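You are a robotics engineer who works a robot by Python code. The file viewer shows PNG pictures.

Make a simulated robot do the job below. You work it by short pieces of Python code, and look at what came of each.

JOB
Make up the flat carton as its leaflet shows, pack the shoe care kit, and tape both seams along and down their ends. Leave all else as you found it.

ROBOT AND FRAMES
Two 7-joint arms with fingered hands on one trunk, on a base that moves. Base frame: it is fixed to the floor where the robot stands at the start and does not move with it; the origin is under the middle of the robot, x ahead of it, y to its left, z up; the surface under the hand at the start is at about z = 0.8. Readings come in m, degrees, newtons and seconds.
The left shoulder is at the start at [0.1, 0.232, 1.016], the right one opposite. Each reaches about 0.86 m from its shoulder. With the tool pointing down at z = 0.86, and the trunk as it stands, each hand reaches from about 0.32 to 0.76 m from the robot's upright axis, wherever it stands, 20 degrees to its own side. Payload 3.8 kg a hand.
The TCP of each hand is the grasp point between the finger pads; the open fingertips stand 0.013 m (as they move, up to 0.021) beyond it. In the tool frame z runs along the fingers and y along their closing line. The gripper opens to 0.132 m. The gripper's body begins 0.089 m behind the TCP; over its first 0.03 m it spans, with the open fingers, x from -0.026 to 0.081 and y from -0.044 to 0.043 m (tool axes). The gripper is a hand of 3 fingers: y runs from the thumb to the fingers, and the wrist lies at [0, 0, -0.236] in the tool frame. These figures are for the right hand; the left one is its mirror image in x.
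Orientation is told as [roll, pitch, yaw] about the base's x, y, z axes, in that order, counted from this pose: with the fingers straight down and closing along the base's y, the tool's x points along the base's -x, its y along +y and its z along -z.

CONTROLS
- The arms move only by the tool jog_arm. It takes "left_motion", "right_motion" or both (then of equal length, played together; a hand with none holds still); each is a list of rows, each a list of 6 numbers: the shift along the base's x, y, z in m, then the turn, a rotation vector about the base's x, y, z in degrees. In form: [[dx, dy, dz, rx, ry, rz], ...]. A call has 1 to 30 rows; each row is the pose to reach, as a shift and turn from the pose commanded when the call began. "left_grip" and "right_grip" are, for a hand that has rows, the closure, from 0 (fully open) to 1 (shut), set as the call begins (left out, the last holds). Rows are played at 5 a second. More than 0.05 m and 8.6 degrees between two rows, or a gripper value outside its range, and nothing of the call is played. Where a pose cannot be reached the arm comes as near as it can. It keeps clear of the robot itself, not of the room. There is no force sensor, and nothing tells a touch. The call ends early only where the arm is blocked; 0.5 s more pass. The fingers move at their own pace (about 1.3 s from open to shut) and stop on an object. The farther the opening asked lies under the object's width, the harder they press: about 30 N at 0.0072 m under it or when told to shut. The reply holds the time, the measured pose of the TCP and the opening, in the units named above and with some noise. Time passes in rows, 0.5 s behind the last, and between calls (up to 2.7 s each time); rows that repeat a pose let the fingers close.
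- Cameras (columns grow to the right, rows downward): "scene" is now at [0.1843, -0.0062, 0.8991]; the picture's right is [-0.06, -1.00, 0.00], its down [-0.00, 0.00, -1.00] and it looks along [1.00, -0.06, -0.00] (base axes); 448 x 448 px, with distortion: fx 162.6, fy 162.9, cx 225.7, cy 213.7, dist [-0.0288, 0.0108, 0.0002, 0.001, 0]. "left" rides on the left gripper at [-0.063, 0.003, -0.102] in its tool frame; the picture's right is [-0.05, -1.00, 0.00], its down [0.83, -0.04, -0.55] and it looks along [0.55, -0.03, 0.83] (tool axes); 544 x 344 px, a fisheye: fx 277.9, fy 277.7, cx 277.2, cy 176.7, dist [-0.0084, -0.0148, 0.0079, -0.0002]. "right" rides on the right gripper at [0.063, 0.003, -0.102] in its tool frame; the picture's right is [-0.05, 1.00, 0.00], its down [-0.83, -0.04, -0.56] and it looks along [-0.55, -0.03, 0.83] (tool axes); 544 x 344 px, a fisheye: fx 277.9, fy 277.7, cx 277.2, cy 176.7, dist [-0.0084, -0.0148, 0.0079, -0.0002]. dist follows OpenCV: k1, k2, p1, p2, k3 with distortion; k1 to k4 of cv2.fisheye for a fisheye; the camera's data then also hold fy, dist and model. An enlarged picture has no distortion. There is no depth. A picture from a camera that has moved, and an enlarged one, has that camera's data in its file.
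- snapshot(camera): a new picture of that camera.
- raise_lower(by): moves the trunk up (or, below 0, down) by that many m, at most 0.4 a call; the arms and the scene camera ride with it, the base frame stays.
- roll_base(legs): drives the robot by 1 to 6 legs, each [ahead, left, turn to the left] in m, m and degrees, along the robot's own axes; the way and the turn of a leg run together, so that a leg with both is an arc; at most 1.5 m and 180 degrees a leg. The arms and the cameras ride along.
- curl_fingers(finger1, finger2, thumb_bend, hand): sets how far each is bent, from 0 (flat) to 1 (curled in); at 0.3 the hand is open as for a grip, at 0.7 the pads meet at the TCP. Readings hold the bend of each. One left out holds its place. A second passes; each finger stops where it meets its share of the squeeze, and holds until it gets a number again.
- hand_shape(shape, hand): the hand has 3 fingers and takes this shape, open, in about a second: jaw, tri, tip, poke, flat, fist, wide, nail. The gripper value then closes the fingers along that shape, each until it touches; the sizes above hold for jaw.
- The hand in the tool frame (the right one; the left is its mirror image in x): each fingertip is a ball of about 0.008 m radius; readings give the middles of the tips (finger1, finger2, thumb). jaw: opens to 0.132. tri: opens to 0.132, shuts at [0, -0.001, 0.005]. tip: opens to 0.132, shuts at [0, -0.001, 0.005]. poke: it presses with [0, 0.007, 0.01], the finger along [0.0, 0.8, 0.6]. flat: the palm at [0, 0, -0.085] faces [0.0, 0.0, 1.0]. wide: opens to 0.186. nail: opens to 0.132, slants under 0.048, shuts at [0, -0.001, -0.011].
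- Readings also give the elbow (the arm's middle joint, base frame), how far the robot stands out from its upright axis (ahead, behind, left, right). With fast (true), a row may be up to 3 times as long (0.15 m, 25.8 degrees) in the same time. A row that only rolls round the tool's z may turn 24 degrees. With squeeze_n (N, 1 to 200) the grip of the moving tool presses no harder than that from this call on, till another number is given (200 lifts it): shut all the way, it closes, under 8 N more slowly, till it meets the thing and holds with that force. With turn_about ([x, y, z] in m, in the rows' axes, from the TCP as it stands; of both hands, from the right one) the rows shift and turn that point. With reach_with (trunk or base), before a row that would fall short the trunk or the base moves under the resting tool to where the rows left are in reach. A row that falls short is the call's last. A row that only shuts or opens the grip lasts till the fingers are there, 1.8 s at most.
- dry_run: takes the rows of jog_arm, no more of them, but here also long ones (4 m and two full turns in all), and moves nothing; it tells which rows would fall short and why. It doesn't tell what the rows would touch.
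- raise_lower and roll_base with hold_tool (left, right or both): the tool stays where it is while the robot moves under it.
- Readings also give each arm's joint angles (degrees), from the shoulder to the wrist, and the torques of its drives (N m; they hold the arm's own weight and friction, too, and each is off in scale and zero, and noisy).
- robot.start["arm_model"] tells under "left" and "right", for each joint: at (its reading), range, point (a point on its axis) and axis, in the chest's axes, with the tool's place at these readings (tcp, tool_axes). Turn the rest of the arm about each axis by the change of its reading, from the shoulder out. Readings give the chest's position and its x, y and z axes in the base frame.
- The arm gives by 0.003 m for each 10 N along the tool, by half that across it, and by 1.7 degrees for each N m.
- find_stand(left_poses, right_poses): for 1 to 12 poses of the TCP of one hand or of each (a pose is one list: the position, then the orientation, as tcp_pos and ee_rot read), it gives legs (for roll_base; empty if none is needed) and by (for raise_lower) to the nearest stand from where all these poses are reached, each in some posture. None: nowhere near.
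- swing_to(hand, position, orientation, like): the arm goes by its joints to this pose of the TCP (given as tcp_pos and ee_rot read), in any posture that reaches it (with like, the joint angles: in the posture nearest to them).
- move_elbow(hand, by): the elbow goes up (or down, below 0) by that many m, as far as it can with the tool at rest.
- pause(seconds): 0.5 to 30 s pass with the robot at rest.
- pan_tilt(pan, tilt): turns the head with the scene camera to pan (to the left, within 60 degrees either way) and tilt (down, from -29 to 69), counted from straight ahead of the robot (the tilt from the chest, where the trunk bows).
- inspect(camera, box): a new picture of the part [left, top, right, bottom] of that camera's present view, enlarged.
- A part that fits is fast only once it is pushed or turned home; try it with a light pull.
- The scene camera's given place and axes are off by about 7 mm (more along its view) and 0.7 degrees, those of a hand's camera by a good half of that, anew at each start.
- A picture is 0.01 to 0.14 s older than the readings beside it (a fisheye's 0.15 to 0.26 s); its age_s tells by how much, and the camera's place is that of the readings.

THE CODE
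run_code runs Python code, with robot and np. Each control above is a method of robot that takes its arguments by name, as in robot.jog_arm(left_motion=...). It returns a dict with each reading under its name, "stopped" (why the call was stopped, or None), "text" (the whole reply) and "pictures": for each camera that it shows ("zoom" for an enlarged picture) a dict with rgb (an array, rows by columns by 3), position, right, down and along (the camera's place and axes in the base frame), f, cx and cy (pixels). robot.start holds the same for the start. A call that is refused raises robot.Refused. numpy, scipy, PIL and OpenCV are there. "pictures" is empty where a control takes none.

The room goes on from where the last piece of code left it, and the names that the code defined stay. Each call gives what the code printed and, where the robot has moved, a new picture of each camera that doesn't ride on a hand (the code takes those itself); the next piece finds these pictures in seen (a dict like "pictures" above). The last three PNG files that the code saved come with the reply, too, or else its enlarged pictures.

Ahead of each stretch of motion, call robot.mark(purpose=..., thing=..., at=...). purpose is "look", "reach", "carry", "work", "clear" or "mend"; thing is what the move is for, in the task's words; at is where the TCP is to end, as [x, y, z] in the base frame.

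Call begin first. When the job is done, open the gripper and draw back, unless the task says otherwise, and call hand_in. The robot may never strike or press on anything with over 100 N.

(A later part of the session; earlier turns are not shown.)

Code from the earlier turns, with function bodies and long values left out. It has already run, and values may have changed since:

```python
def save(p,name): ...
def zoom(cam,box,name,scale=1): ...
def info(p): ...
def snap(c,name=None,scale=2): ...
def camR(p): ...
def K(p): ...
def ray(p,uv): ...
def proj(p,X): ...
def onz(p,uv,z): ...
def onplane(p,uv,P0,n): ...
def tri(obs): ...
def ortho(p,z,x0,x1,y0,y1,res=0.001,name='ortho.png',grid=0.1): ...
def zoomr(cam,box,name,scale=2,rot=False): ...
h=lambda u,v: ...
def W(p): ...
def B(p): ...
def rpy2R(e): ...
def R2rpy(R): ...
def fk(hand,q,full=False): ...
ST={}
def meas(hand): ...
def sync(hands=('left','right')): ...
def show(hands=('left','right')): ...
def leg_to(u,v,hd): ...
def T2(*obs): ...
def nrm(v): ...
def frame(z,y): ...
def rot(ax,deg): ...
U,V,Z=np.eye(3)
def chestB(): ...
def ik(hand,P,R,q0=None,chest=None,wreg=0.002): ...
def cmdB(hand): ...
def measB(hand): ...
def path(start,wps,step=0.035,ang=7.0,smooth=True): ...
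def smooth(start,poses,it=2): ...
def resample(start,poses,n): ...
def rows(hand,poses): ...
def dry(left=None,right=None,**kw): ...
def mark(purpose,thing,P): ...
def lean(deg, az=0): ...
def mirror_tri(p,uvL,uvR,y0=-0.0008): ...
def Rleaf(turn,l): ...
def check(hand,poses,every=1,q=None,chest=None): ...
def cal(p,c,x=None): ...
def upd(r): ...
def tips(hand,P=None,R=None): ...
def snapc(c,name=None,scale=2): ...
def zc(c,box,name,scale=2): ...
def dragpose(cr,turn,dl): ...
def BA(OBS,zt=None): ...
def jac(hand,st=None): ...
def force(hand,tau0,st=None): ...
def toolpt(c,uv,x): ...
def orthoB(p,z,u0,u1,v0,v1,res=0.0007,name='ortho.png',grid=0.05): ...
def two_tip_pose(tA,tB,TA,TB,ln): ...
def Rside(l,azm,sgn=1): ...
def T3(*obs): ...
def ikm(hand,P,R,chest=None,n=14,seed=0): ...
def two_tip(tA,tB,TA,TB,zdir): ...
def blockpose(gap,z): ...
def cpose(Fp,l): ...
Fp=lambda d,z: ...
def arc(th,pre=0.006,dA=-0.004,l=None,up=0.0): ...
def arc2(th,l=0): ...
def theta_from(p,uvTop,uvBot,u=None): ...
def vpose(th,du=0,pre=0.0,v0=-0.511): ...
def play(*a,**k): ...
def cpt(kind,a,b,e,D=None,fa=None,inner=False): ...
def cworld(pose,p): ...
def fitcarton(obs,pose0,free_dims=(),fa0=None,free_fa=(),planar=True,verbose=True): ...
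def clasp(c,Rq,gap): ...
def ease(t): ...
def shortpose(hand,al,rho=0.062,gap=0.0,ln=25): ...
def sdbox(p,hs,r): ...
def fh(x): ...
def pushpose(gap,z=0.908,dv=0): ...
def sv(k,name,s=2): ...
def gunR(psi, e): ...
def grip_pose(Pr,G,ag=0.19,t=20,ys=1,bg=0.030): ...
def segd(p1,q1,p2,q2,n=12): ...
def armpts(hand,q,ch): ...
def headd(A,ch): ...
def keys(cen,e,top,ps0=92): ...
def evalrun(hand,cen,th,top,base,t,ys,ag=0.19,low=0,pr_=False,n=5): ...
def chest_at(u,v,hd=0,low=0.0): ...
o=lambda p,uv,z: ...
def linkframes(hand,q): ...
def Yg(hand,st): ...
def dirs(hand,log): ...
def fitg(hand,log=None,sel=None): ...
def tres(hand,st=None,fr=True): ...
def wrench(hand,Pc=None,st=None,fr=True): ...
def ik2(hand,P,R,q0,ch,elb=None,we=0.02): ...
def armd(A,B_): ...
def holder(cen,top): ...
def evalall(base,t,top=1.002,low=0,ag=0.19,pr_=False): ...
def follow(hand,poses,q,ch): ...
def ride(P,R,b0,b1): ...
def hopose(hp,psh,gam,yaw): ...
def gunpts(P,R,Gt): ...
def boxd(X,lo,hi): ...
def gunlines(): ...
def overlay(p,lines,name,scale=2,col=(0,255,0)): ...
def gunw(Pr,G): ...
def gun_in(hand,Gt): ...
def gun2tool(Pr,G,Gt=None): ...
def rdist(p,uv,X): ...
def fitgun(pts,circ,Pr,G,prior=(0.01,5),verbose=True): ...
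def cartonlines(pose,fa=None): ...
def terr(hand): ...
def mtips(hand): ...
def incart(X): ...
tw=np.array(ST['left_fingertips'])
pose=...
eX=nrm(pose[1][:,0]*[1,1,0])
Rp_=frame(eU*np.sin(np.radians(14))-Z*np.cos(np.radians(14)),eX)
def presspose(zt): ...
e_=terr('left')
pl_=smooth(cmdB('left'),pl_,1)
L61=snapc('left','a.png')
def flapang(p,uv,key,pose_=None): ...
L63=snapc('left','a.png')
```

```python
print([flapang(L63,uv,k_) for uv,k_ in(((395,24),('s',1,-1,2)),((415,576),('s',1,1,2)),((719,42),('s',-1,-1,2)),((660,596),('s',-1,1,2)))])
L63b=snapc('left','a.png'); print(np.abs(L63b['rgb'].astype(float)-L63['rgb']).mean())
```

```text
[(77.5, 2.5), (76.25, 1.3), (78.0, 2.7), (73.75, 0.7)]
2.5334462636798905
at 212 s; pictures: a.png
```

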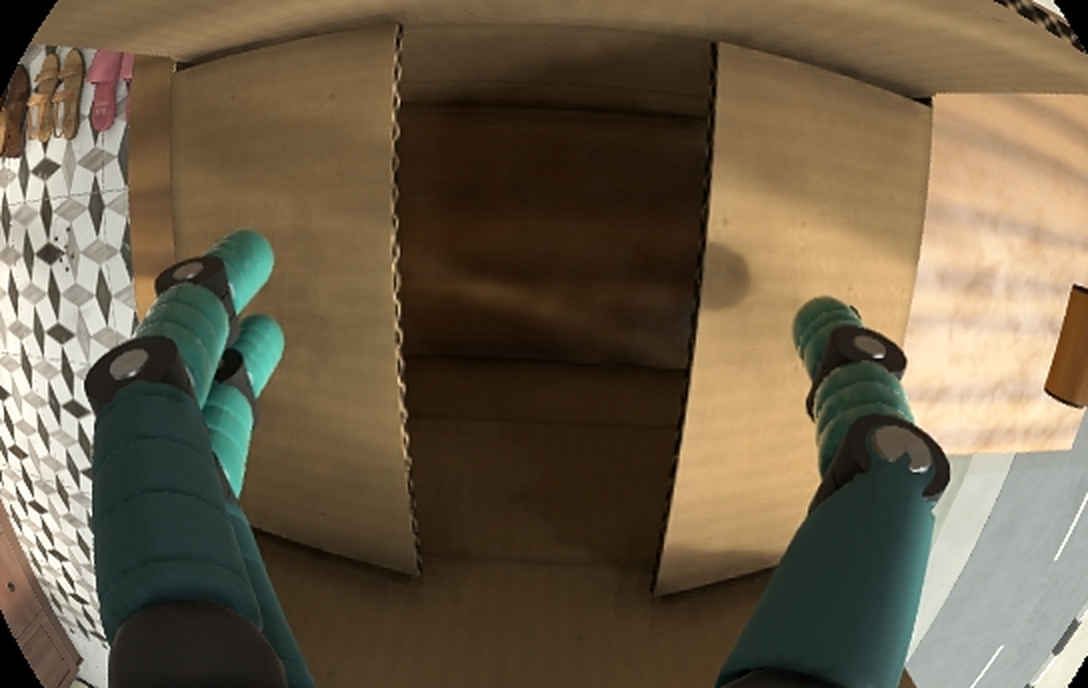

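```python
mark('work','short flaps',presspose(0.955)[0])
play(left=path(cmdB('left'),[(presspose(0.972)[0]-e_,Rp_,0.028),(presspose(0.953)[0]-e_,Rp_,0.0095)],0.03,8),lg=0.28)
print(incart(mtips('left')).round(4),wrench('left'))
L64=snapc('left','a.png')
```

```text
t 213.2 stopped: None | base uv [-0.374 -0.152] hd -7.8 chest [-0.39  -0.149  1.184]
  left P [ 0.1593 -0.3327  0.9609] z [ 0.24  0.01 -0.97] y [-0.02  1.    0.  ] w 0.1305 bend [0.29, 0.3, 0.31] q [94.3, 4.2, -60.9, 49.5, -117.0, 90.7, -19.8] elb [-0.03 -0.07  1.17] ('err', array([-0.0044, -0.0015,  0.0078]))
[[ 2.390e-02  7.430e-02  9.583e-01]
 [ 8.000e-04  7.290e-02  9.524e-01]
 [ 1.160e-02 -7.440e-02  9.567e-01]] (array([-0.4, -0.2,  4.7]), array([-0.24,  0.04, -0.03,  0.36, -0.02,  0.  , -0.05]))
at 213 s; pictures: scene, a.png
```

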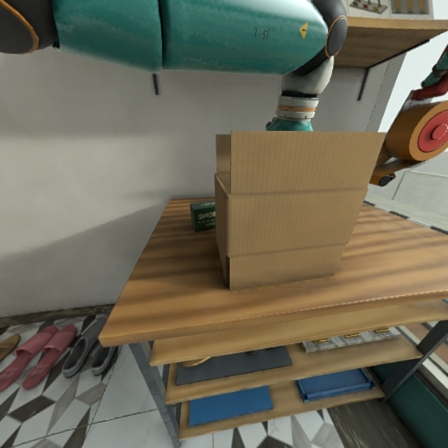

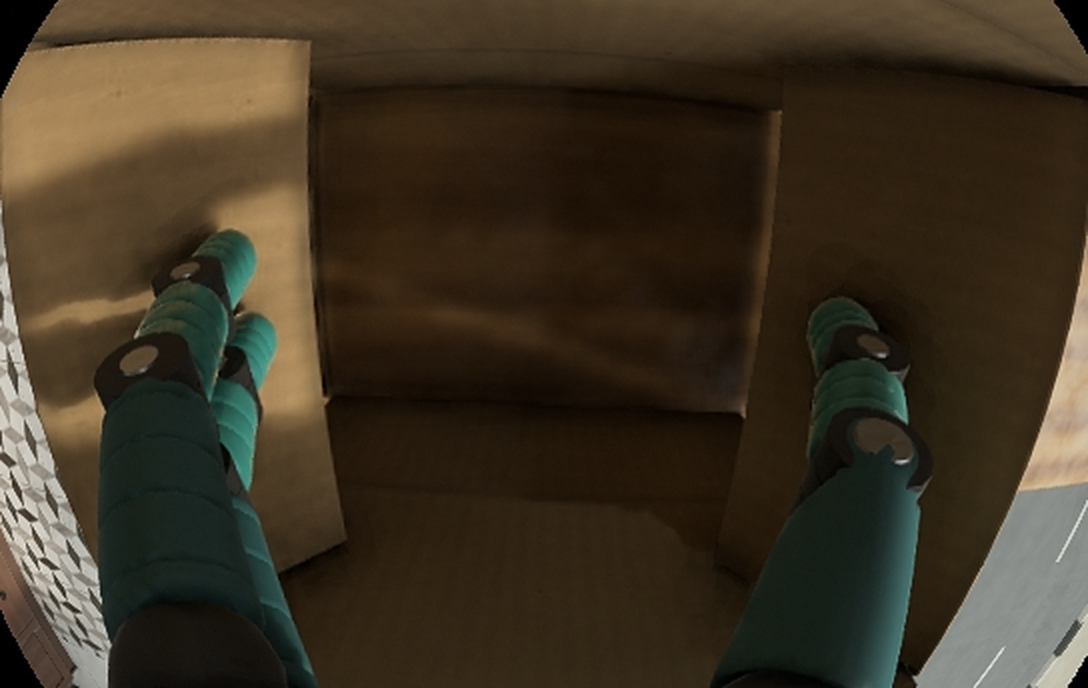

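```python
print([flapang(L64,uv,k_) for uv,k_ in(((310,41),('s',1,-1,2)),((346,541),('s',1,1,2)),((784,68),('s',-1,-1,2)),((716,567),('s',-1,1,2)))])
play(left=[(presspose(0.949)[0]-e_+eX*0.001,Rp_),(presspose(0.944)[0]-e_+eX*0.001,Rp_)],lg=0.17)
print(incart(mtips('left')).round(4),wrench('left'))
L65=snapc('left','a.png')
```

```text
[(142.75, 0.2), (143.5, 0.2), (141.25, 2.2), (139.75, 1.9)]
t 214.2 stopped: None | base uv [-0.374 -0.152] hd -7.8 chest [-0.39  -0.149  1.184]
  left P [ 0.1593 -0.332   0.9497] z [ 0.25  0.   -0.97] y [-0.03  1.   -0.  ] w 0.163 bend [0.23, 0.2, 0.02] q [93.4, 4.2, -61.6, 49.8, -117.4, 89.8, -19.5] elb [-0.03 -0.06  1.16] ('err', array([-0.0044, -0.0018,  0.0056]))
[[ 0.0229  0.0817  0.9513]
 [-0.0017  0.0869  0.9497]
 [ 0.0094 -0.0859  0.954 ]] (array([ 1. , -0.7,  0.9]), array([-0.11,  0.63, -0.16,  0.36,  0.01, -0.01, -0.04]))
at 215 s; pictures: scene, a.png
```

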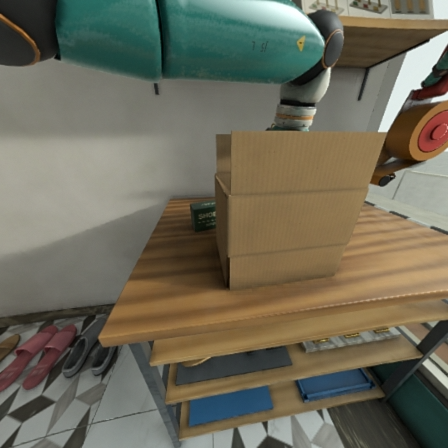

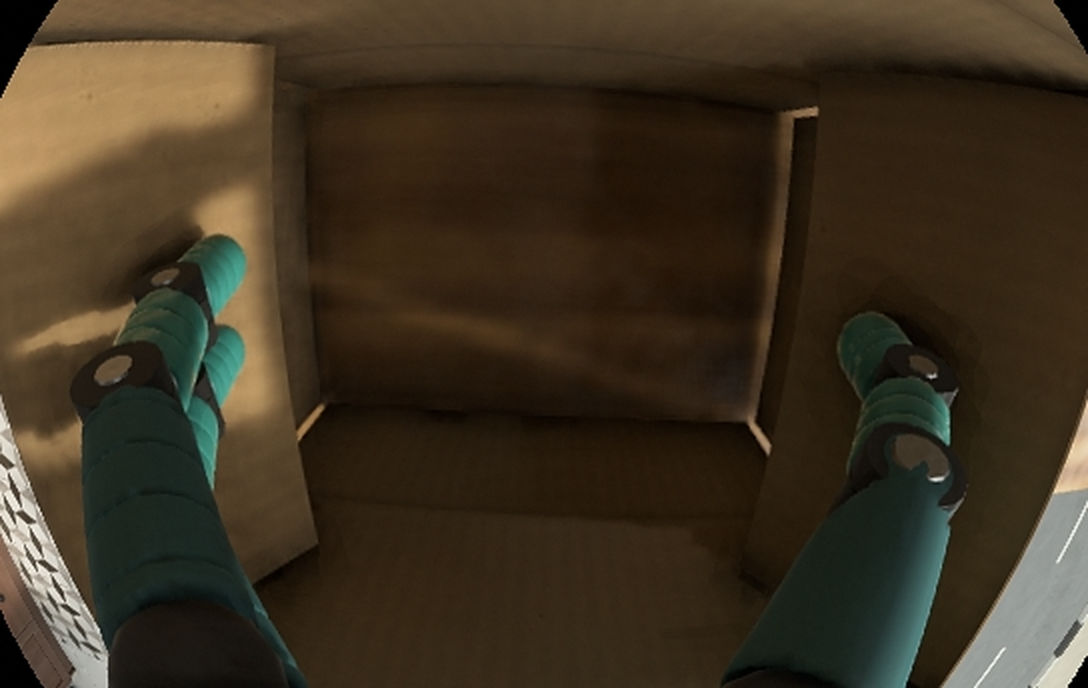

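```python
print([flapang(L65,uv,k_) for uv,k_ in(((274,45),('s',1,-1,2)),((319,545),('s',1,1,2)),((820,72),('s',-1,-1,2)),((742,568),('s',-1,1,2)))])
mark('clear','short flaps',presspose(1.03)[0])
play(left=path(cmdB('left'),[(presspose(1.028)[0]-e_,Rp_)],0.03,8))
L66=snapc('left','a.png')
```

```text
[(151.75, 1.3), (151.5, 0.4), (148.5, 3.1), (147.5, 0.2)]
t 216.4 stopped: None | base uv [-0.374 -0.152] hd -7.8 chest [-0.39  -0.149  1.184]
  left P [ 0.1606 -0.3335  1.0348] z [ 0.24  0.01 -0.97] y [-0.02  1.    0.  ] w 0.1555 bend [0.2, 0.2, 0.12] q [101.1, 5.0, -56.4, 47.7, -114.6, 96.8, -21.7] elb [-0.03 -0.07  1.21] ('err', array([-0.0031, -0.0023,  0.0067]))
at 216 s; pictures: scene, a.png
```

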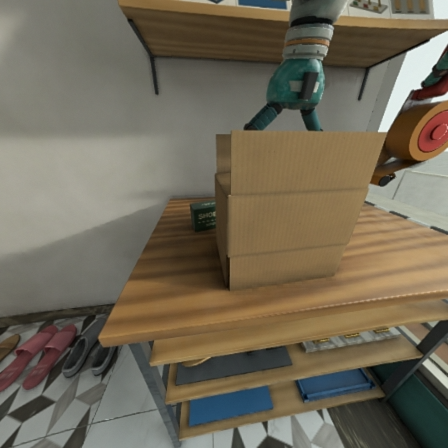

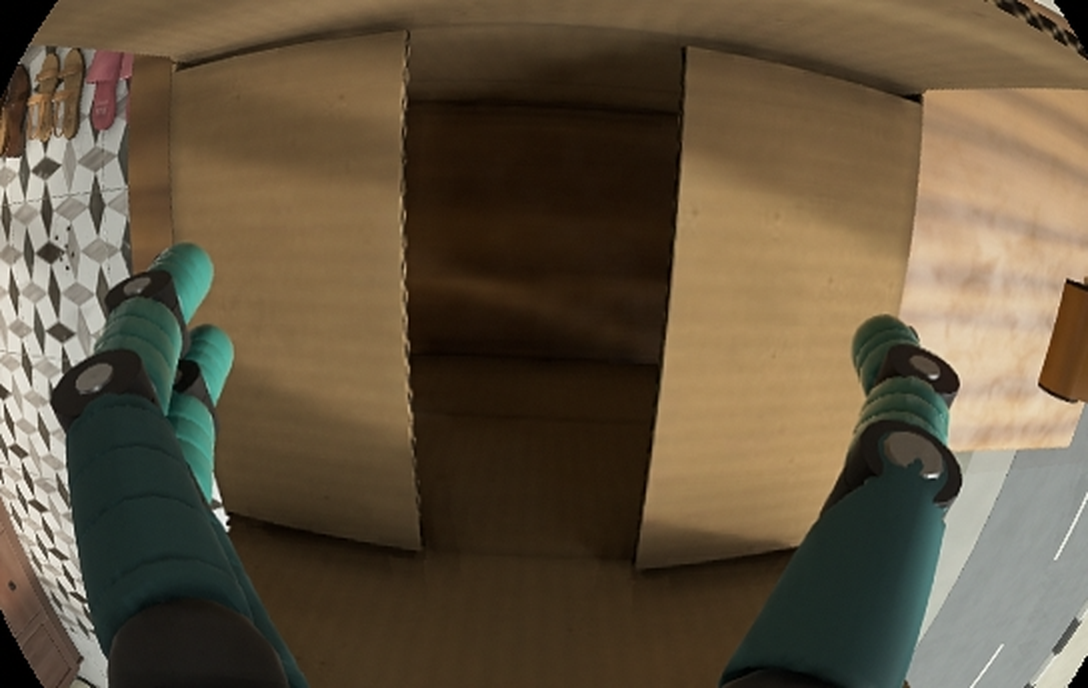

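```python
S66=zc('scene',[170,60,418,308],'b.png'); R66=snapc('right','a.png')
obs=[(L66,(404,31),('s',1,-1,2)),(L66,(419,550),('s',1,1,2)),(L66,(687,46),('s',-1,-1,2)),(L66,(639,569),('s',-1,1,2)),(L66,(174,72),('s',1,-1,1)),(L66,(921,101),('s',-1,-1,1)),(L66,(228,512),('s',1,1,1))]
pose3,D3,fa3=fitcarton(obs,pose,fa0={('s',1,1):85,('s',-1,1):85},free_fa=[('s',-1,1),('s',1,1)])
obs=[(L63,(395,24),('s',1,-1,2)),(L63,(415,576),('s',1,1,2)),(L63,(719,42),('s',-1,-1,2)),(L63,(660,596),('s',-1,1,2)),(L63,(174,72),('s',1,-1,1)),(L63,(931,105),('s',-1,-1,1))]
_=fitcarton(obs,pose,fa0={('s',1,1):85,('s',-1,1):85},free_fa=[('s',-1,1),('s',1,1)])
```

```text
c [ 0.147  -0.3322  0.937 ] rot [-0.  -0.  -0.1] X [-0.023  1.     0.   ] shear -0.8 {} {('s', 1, 1): 84, ('s', -1, 1): 82} res mm [1.1 2.  0.6 1.4 2.2 0.5 0.3]
c [ 0.1454 -0.3321  0.9401] rot [-0.  -0.   0.1] X [-0.026  1.     0.   ] shear -0.8 {} {('s', 1, 1): 77, ('s', -1, 1): 74} res mm [1.1 2.  0.5 1.3 1.6 0.7]
at 216 s; pictures: b.png, a.png
```

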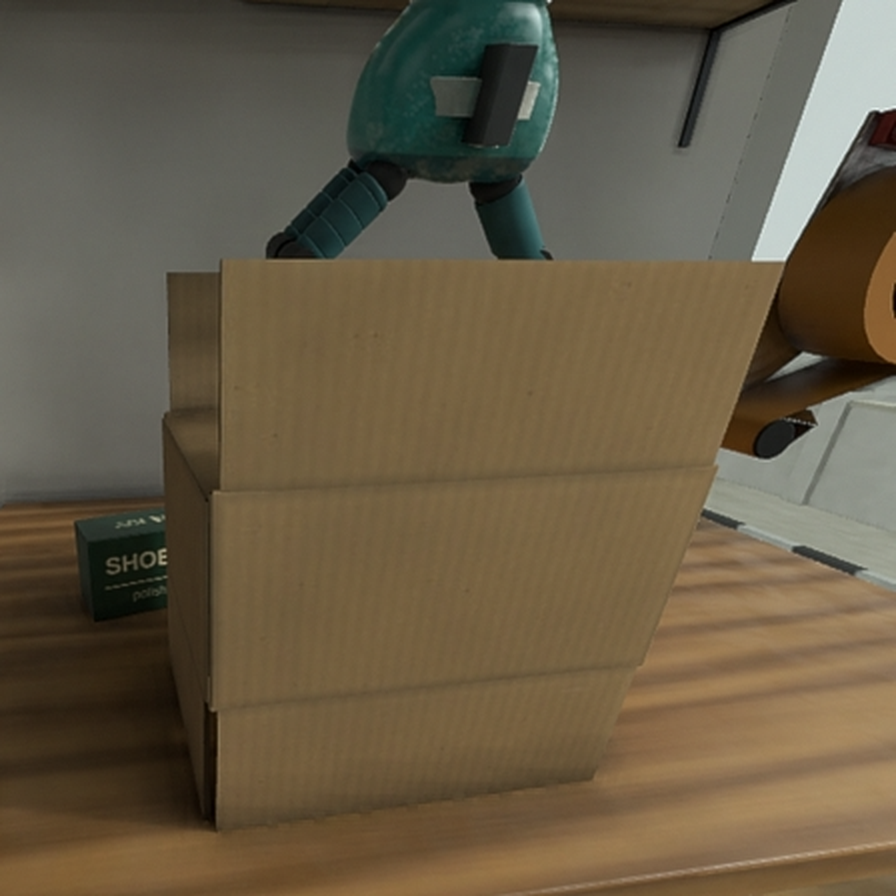

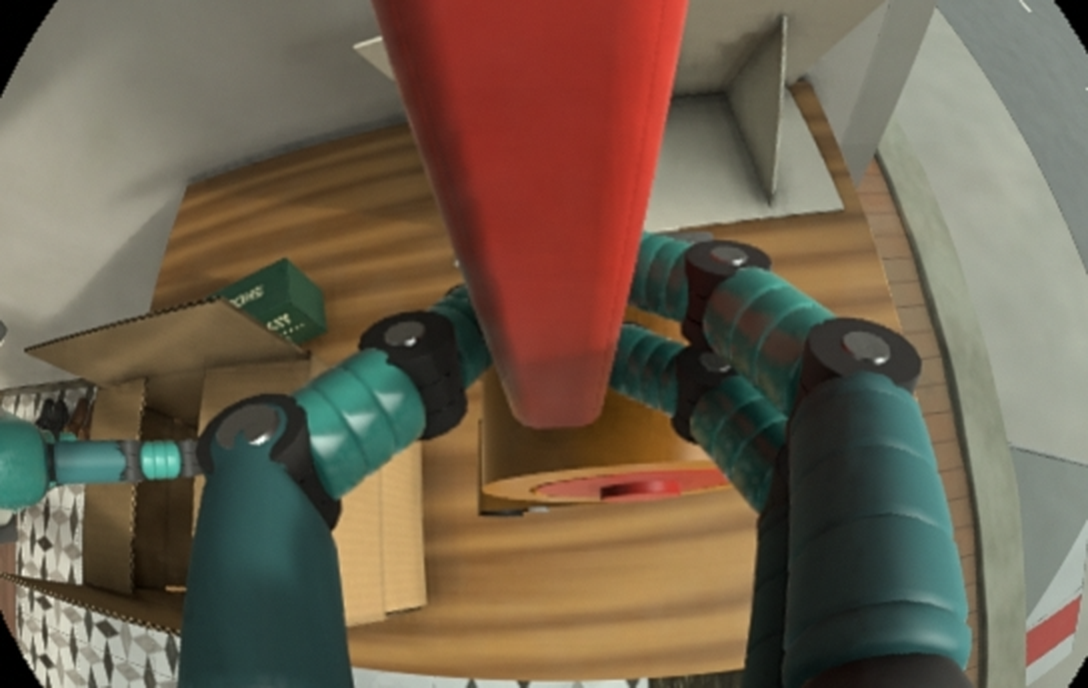

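```python
Z66=zc('right',[20,165,170,315],'a.png')
pose=(np.array([0.147,-0.3325,0.941]),pose3[1],pose3[2])
print([flapang(L66,uv,k_) for uv,k_ in(((404,31),('s',1,-1,2)),((419,550),('s',1,1,2)),((687,46),('s',-1,-1,2)),((639,569),('s',-1,1,2)))])
L_=[np.array([cworld(pose,cpt('s',a_,b_,e_2,fa={('s',a_,1):al})) for b_,e_2 in((1,1),(1,2),(-1,2),(-1,1),(1,1))]) for a_ in(1,-1) for al in(80,90)]
overlay(Z66,L_,'b.png')
```

```text
[(84.75, 0.2), (87.25, 2.6), (84.5, 0.8), (84.5, 1.7)]
at 216 s; pictures: a.png, b.png
```

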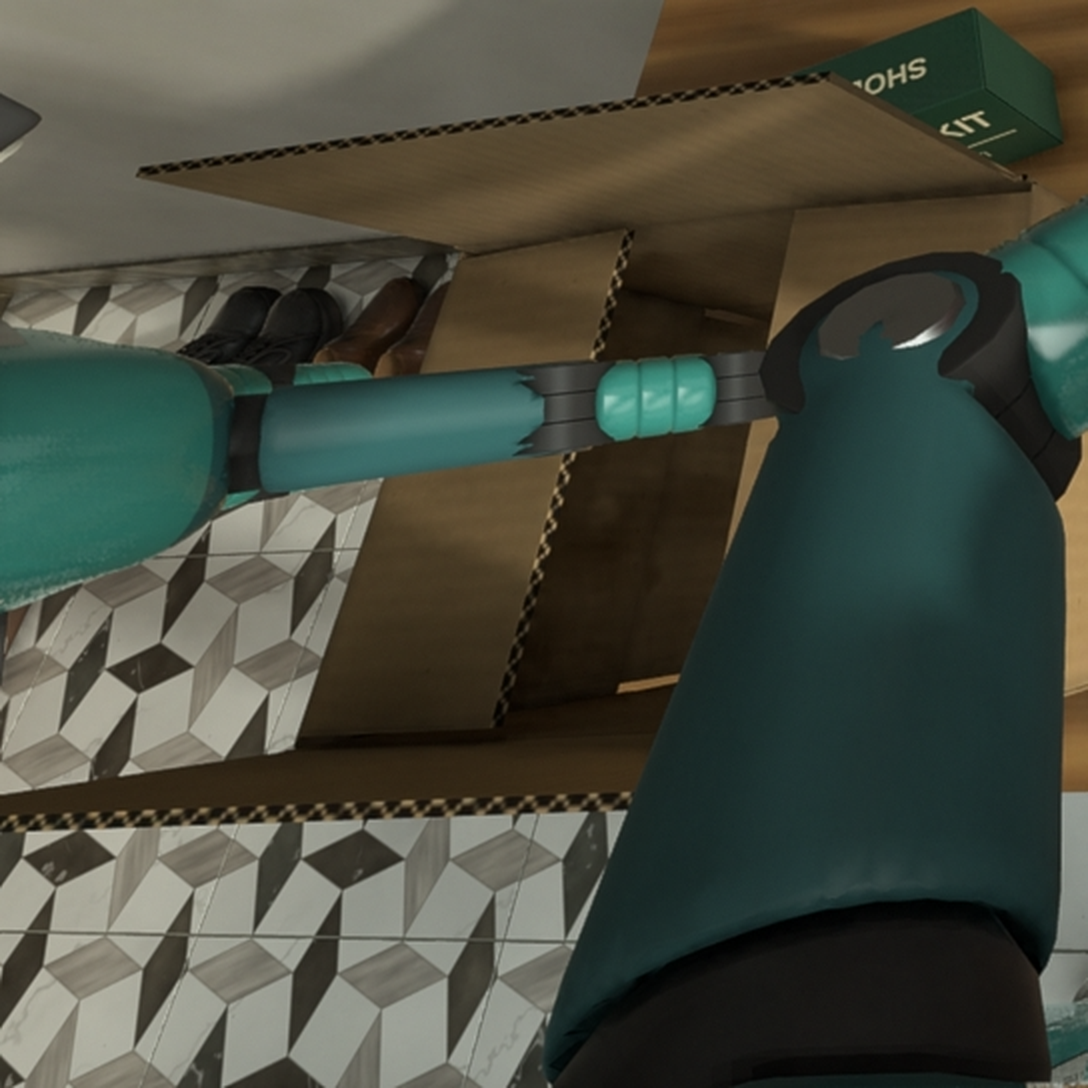

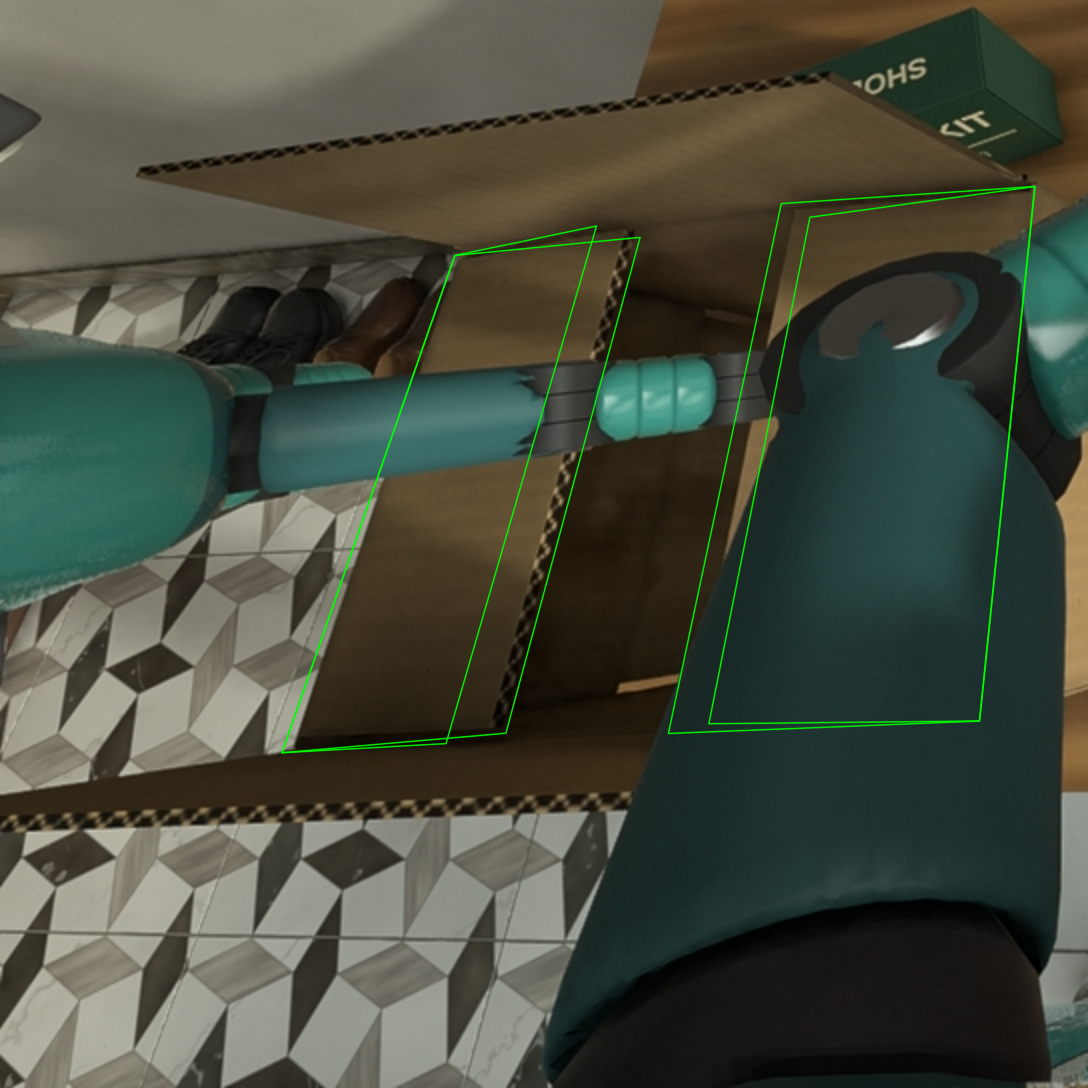

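```python
mark('work','short flaps',presspose(0.94)[0])
pl_=path(cmdB('left'),[(presspose(0.96)[0]-e_+eX*0.001,Rp_,0.034),(presspose(0.938)[0]-e_+eX*0.001,Rp_,0.011)],0.03,8)
play(left=pl_,quiet=True)
play(left=[(presspose(0.932)[0]-e_+eX*0.001,Rp_)],lg=0.06)
print(incart(mtips('left')).round(4),wrench('left'))
L67=snapc('left','a.png')
```

```text
t 218.6 stopped: None | base uv [-0.374 -0.152] hd -7.8 chest [-0.39  -0.149  1.184]
  left P [ 0.1609 -0.3298  0.9385] z [ 0.25  0.   -0.97] y [-0.02  1.   -0.  ] w 0.1782 bend [0.1, 0.1, 0.0] q [92.3, 4.1, -62.0, 49.8, -118.1, 89.0, -19.5] elb [-0.03 -0.06  1.16] ('err', array([-0.0028,  0.0004,  0.0064]))
[[ 0.0219  0.0982  0.9492]
 [-0.0012  0.0978  0.9427]
 [ 0.0084 -0.095   0.9514]] (array([ 0.2,  0.1, -1.8]), array([ 0.07, -0.18, -0.16,  0.15, -0.01,  0.  , -0.04]))
at 219 s; pictures: scene, a.png
```

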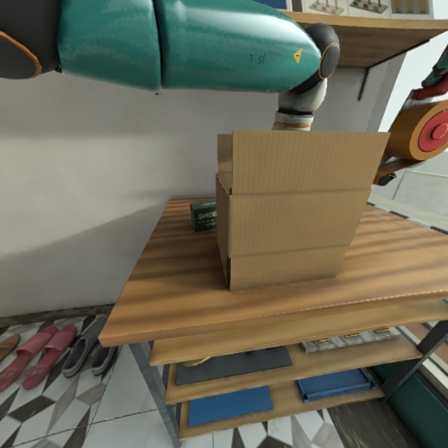

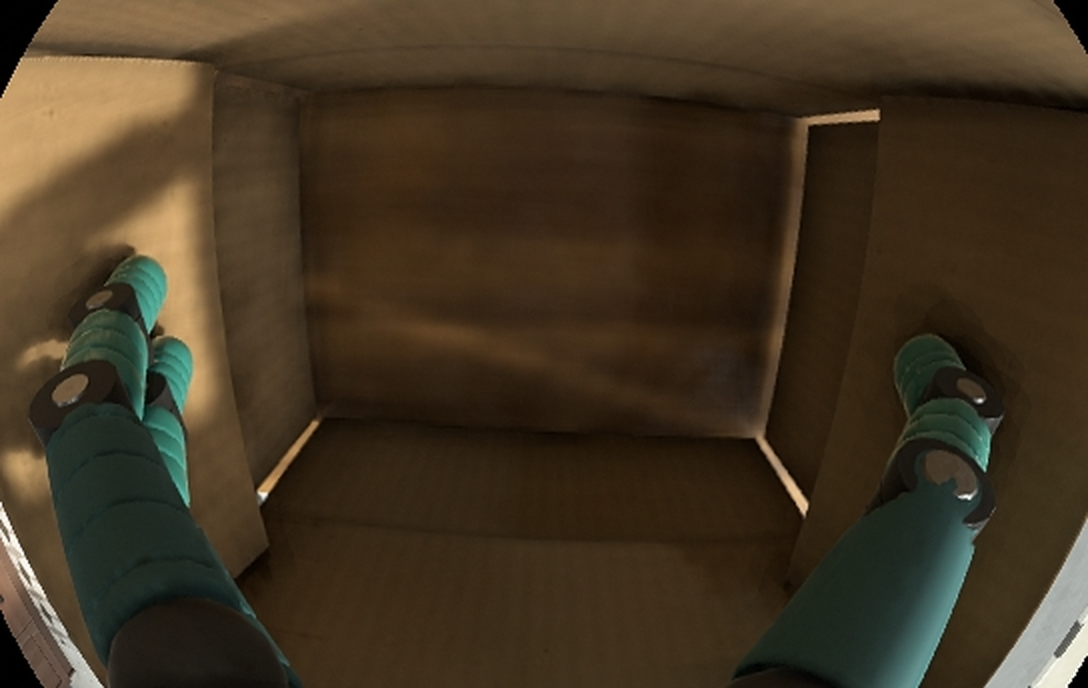

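```python
print([flapang(L67,uv,k_) for uv,k_ in(((215,65),('s',1,-1,2)),((269,548),('s',1,1,2)),((882,96),('s',-1,-1,2)),((786,585),('s',-1,1,2)))])
cen=pose[0].copy(); eX=nrm(pose[1][:,0]*[1,1,0]); eU=np.cross(eX,Z)
mark('clear','short flaps',presspose(1.11)[0])
play(left=path(cmdB('left'),[(presspose(0.945)[0]-e_,Rp_,0.013),(presspose(1.11)[0]-e_,Rp_)],0.042,8),lg=0.2)
L68=snapc('left','a.png'); Z68=zc('right',[20,165,170,315],'b.png'); S68=zc('scene',[170,60,418,308],'c.png')
```

```text
[(166.75, 3.2), (166.75, 2.0), (163.0, 3.5), (158.75, 4.8)]
t 220.5 stopped: None | base uv [-0.374 -0.152] hd -7.8 chest [-0.39  -0.149  1.184]
  left P [ 0.159  -0.3306  1.1174] z [ 0.24  0.01 -0.97] y [-0.02  1.    0.  ] w 0.1475 bend [0.22, 0.23, 0.15] q [110.4, 5.2, -53.3, 40.5, -110.8, 101.7, -26.1] elb [-0.04 -0.08  1.26] ('err', array([-0.0031,  0.0001,  0.0073]))
at 221 s; pictures: scene, a.png, b.png, c.png
```

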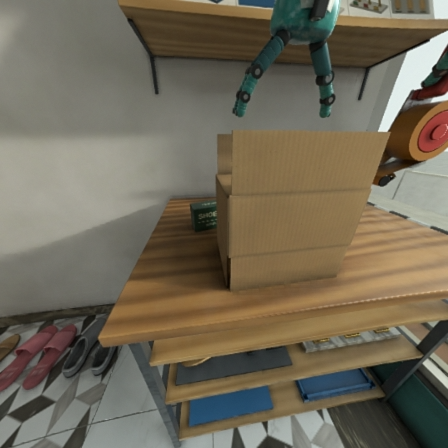

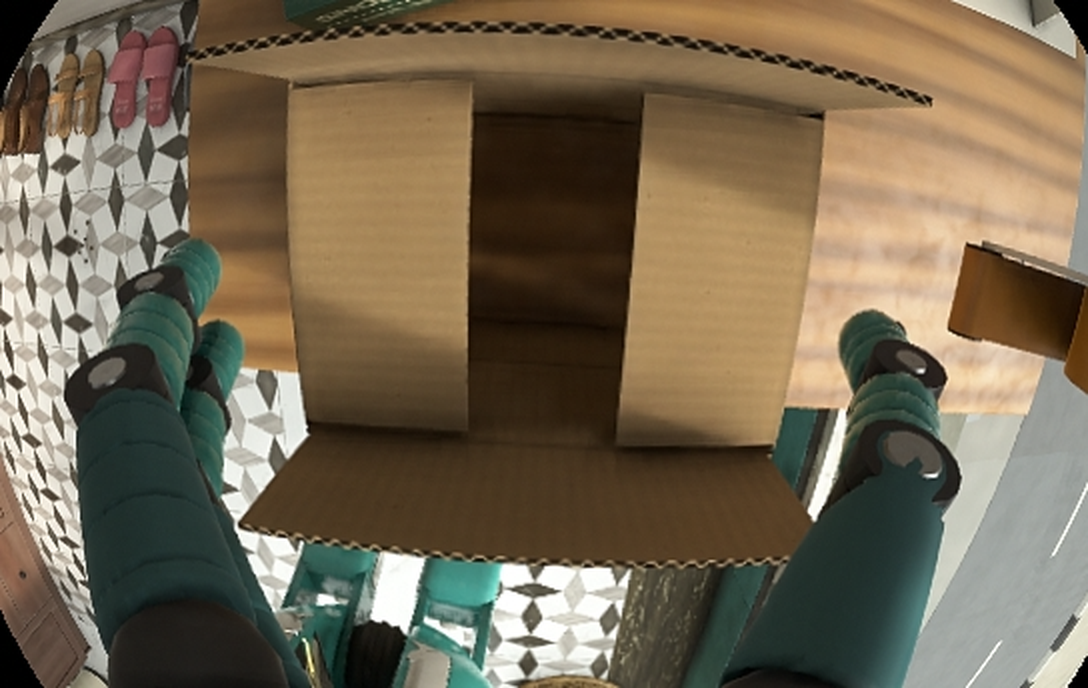

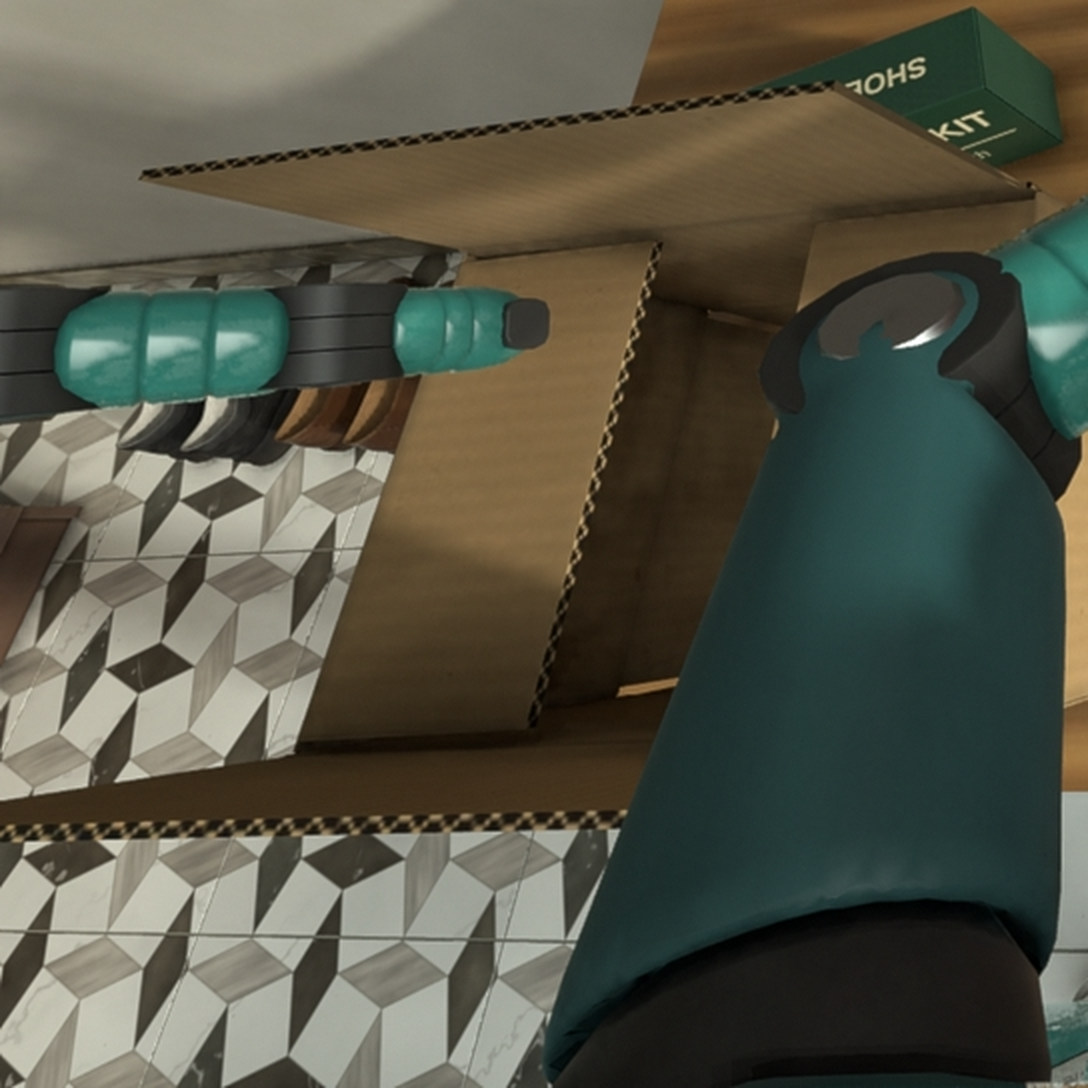

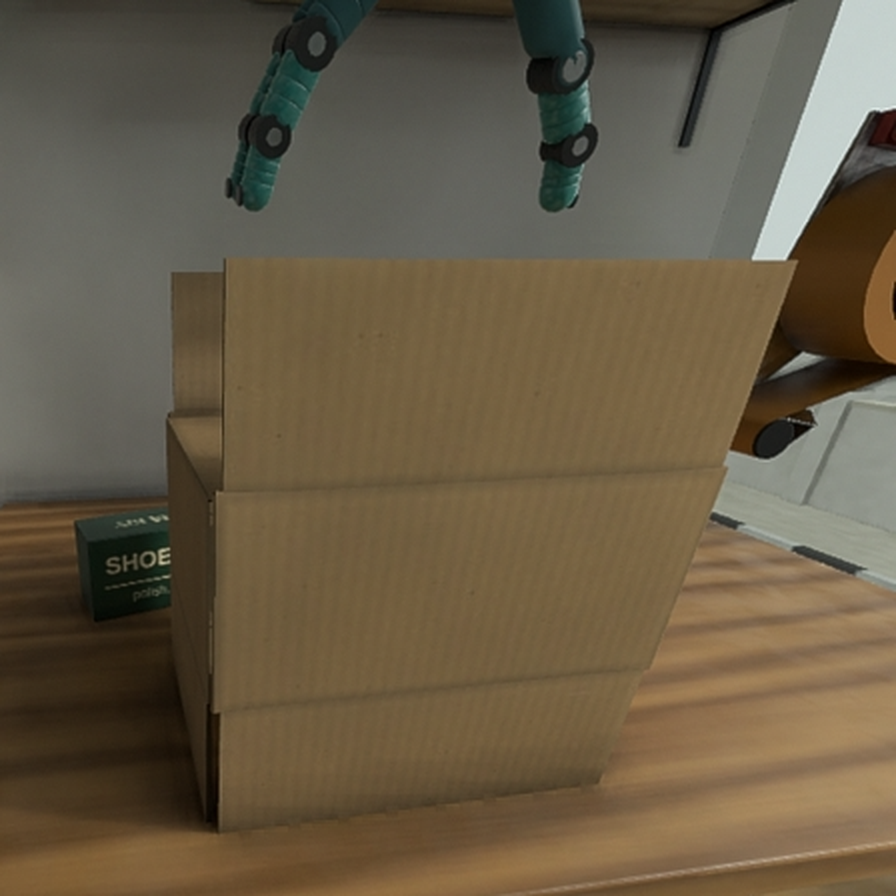

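```python
obs=[(L68,(189,55),('l',-1,1,2)),(L68,(932,100),('l',-1,-1,2)),(L68,(239,526),('l',1,1,2)),(L68,(471,82),('s',1,-1,2)),(L68,(467,432),('s',1,1,2)),(L68,(646,94),('s',-1,-1,2)),(L68,(618,445),('s',-1,1,2)),(L68,(288,90),('s',1,-1,1)),(L68,(823,120),('s',-1,-1,1)),(L68,(307,423),('s',1,1,1)),(L68,(773,446),('s',-1,1,1)),
 (S68,(226,258),('l',1,1,2)),(S68,(798,261),('l',1,-1,2)),(S68,(217,491),('l',1,1,1)),(S68,(728,466),('l',1,-1,1)),(S68,(215,712),('l',1,1,-1)),(S68,(650,669),('l',1,-1,-1)),(S68,(220,832),('l',1,1,-2)),(S68,(599,785),('l',1,-1,-2)),(S68,(171,272),('l',-1,1,2,1))]
pose,D,fa=fitcarton(obs,pose,fa0={('s',1,1):90,('s',-1,1):90},free_fa=[('l',1,1),('l',-1,1),('s',-1,1),('s',1,1),('l',1,-1)])
cen=pose[0].copy(); eX=nrm(pose[1][:,0]*[1,1,0]); eU=np.cross(eX,Z)
Rf=frame(-eX*np.sin(np.radians(32))-Z*np.cos(np.radians(32)),-eU); Rf1=rot(eX,1.5)@Rf
def holdpose(R,tp,zt,ve):
    t=tp@R.T; mid=(t[0]+t[2])/2; return (np.array([cen[0],cen[1],zt])+eX*ve-mid,R)
Hs=holdpose(Rf1,tw,1.078,0.065); print(incart(Hs[0]+tw@Rf1.T).round(4))
e_=np.array([-0.002,-0.001,0.0074])
pl_=path(cmdB('left'),[(Hs[0]-e_+Z*0.033,Rf1),(Hs[0]-e_,Rf1,0.017)],0.04,8.4); pl_=smooth(cmdB('left'),pl_,1)
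print(min(incart(P+e_+tw@R.T)[:,2].min() for P,R in pl_[:-3]))
mark('reach','long flaps',Hs[0])
play(left=pl_,lg=0.0); print(incart(mtips('left')).round(4),wrench('left'))
L69=snapc('left','a.png')
```

```text
c [ 0.1459 -0.3346  0.9404] rot [ 0.   0.1 -0.6] X [-0.013  1.     0.001] shear -1.2 {} {('s', 1, 1): 93, ('s', -1, 1): 90, ('l', 1, 1): 2, ('l', -1, 1): 1, ('l', 1, -1): 1} res mm [2.1 1.4 0.5 1.5 2.3 1.3 0.4 3.4 2.5 1.5 3.7 0.9 1.4 1.5 1.6 0.5 0.3 1.4
 0.7 1.5]
[[-0.1021  0.0695  1.0759]
 [-0.1027  0.0483  1.0895]
 [ 0.1021  0.0605  1.0801]]
1.1019223960877138
t 223.9 stopped: None | base uv [-0.374 -0.152] hd -7.8 chest [-0.391 -0.148  1.183]
  left P [ 0.1445 -0.2834  1.0695] z [-0.02 -0.53 -0.85] y [-1.   -0.01  0.03] w 0.1859 bend [0.02, 0.02, 0.0] q [79.3, 20.8, -29.8, 74.8, -105.1, 94.5, 66.5] elb [-0.    0.06  1.12] ('err', array([-0.0024, -0.0023,  0.0069]))
[[-0.1026  0.0683  1.0766]
 [-0.1023  0.0493  1.0895]
 [ 0.1011  0.0591  1.0813]] (array([-0.8, -0.1, -0.2]), array([ 1.28, -0.24, -0.68,  0.84, -0.06,  0.02, -0.08]))
at 224 s; pictures: scene, a.png
```

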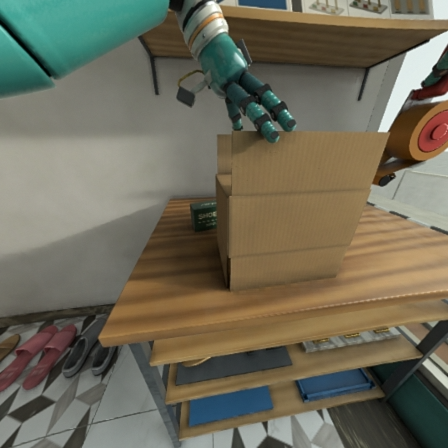

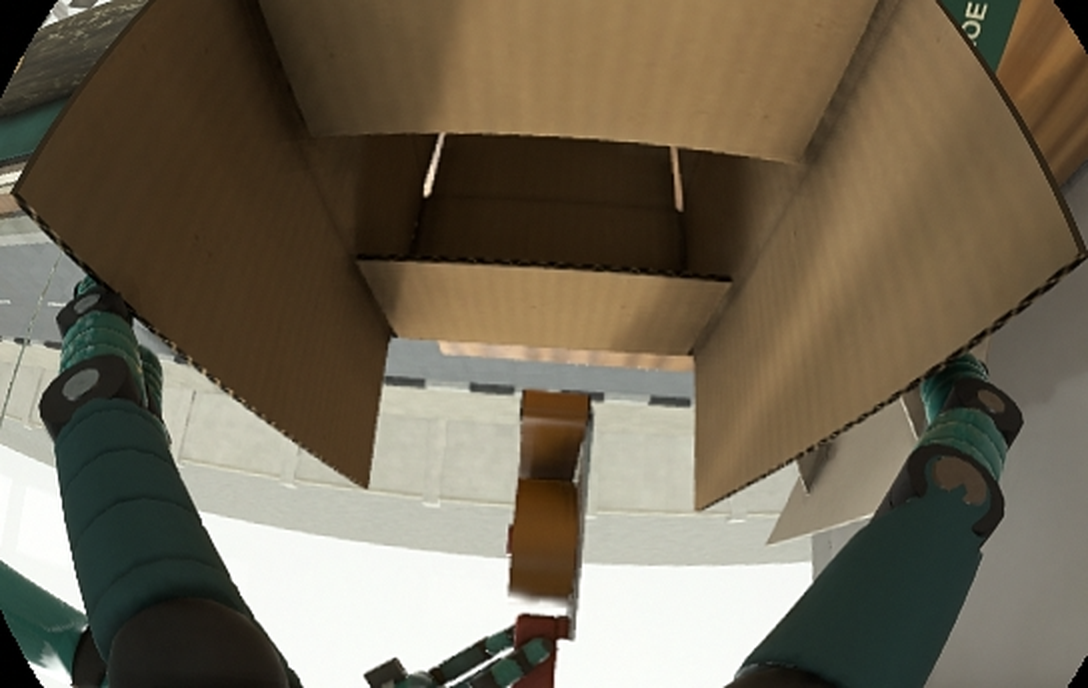

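```python
Pc_,Rc_=cmdB('left')
mark('work','long flaps',[cen[0],cen[1]+0.05,1.01])
play(left=[(Pc_,Rc_),(Pc_,Rc_),(Pc_-Z*0.001,Rc_),(Pc_-Z*0.004,Rc_),(Pc_-Z*0.008,Rc_)],lg=0.656)
print(incart(mtips('left')).round(4),wrench('left'))
L70=snapc('left','a.png'); S70=zc('scene',[170,60,418,308],'b.png')
```

```text
t 225.6 stopped: None | base uv [-0.374 -0.152] hd -7.8 chest [-0.389 -0.149  1.183]
  left P [ 0.1466 -0.2798  1.0615] z [-0.01 -0.53 -0.85] y [-1.   -0.01  0.03] w 0.1104 bend [0.41, 0.48, 0.38] q [78.4, 21.1, -30.0, 75.3, -105.2, 94.0, 66.2] elb [-0.01  0.06  1.12] ('err', array([-0.0003,  0.0012,  0.0069]))
[[-0.0534  0.0594  1.0484]
 [-0.0411  0.0397  1.0604]
 [ 0.0432  0.0502  1.0529]] (array([0.6, 0.9, 3.9]), array([ 1.51, -0.58, -0.66,  0.86, -0.07,  0.03, -0.07]))
at 226 s; pictures: scene, a.png, b.png
```

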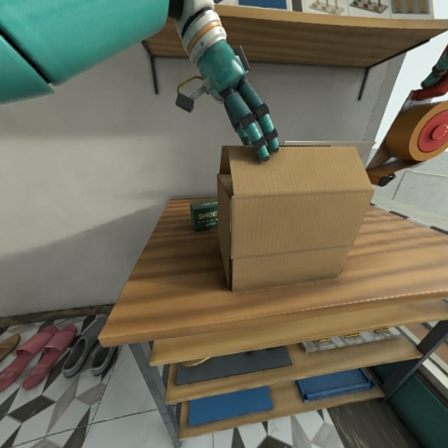

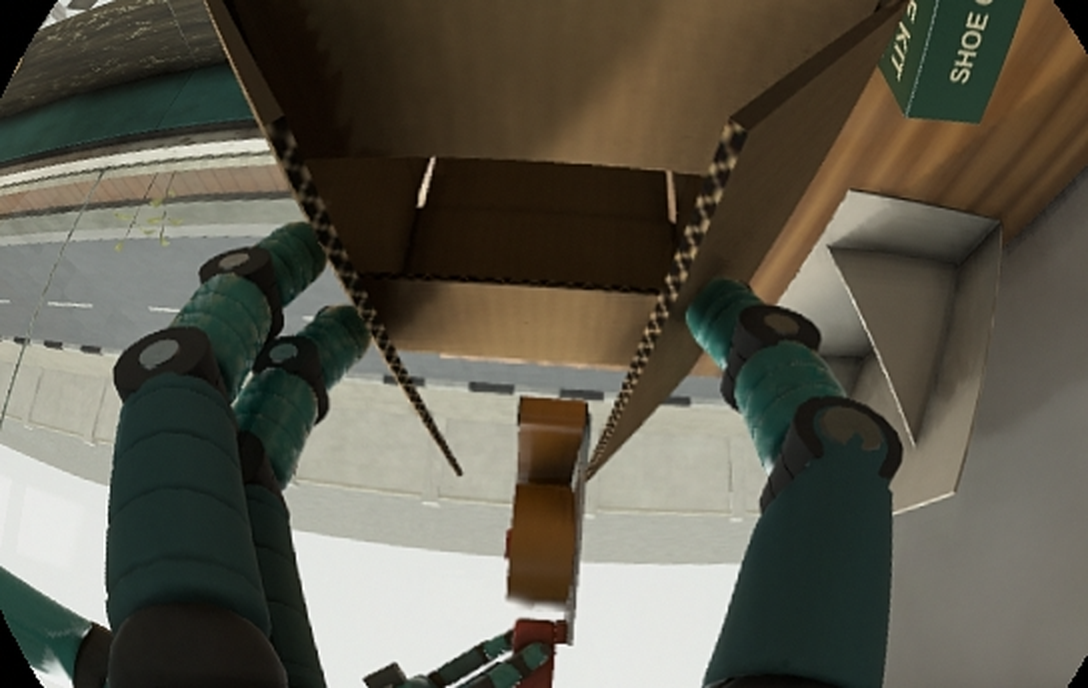

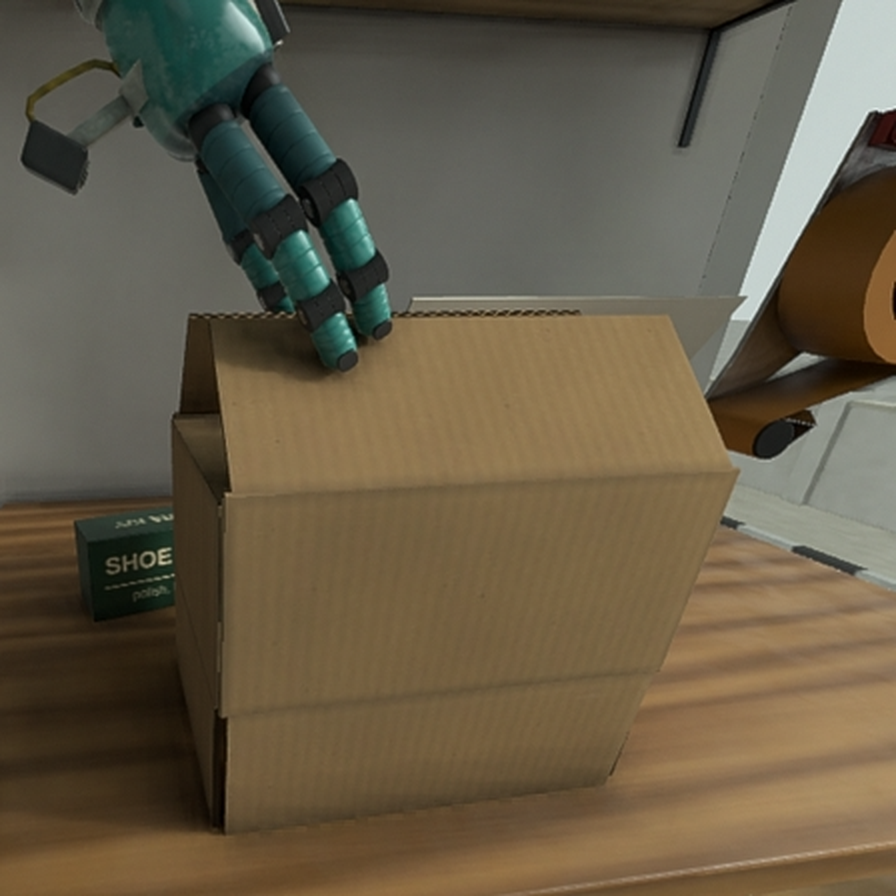

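```python
Rf2=rot(eX,3.8)@Rf
tp=np.array([[-0.0125,0.044,0.0055],[0.0125,0.04,0.0055],[0,-0.041,0.005]])
Hs=holdpose(Rf2,tp,1.013,0.056); print(incart(Hs[0]+tp@Rf2.T).round(4))
play(left=path(cmdB('left'),[(Hs[0]-e_,Rf2)],0.01,8))
print(incart(mtips('left')).round(4),wrench('left'))
L71=snapc('left','a.png'); S71=zc('scene',[170,60,418,308],'b.png')
```

```text
[[-0.0426  0.0612  1.0123]
 [-0.0378  0.04    1.0253]
 [ 0.0426  0.0508  1.0137]]
t 227.2 stopped: None | base uv [-0.374 -0.152] hd -7.8 chest [-0.392 -0.148  1.184]
  left P [ 0.1471 -0.282   1.0315] z [-0.05 -0.53 -0.84] y [-1.   -0.01  0.06] w 0.0826 bend [0.4, 0.46, 0.47] q [75.8, 20.3, -31.1, 73.1, -104.9, 91.6, 63.8] elb [-0.01  0.06  1.1 ] ('err', array([-0.0021, -0.0019,  0.0183]))
[[-0.0557  0.0606  1.0255]
 [-0.0454  0.0399  1.0358]
 [ 0.0481  0.0498  1.0255]] (array([ 0.1, -2.1, 23.9]), array([-1.37, -0.54,  0.68,  0.37, -0.02,  0.  , -0.14]))
at 227 s; pictures: scene, a.png, b.png
```

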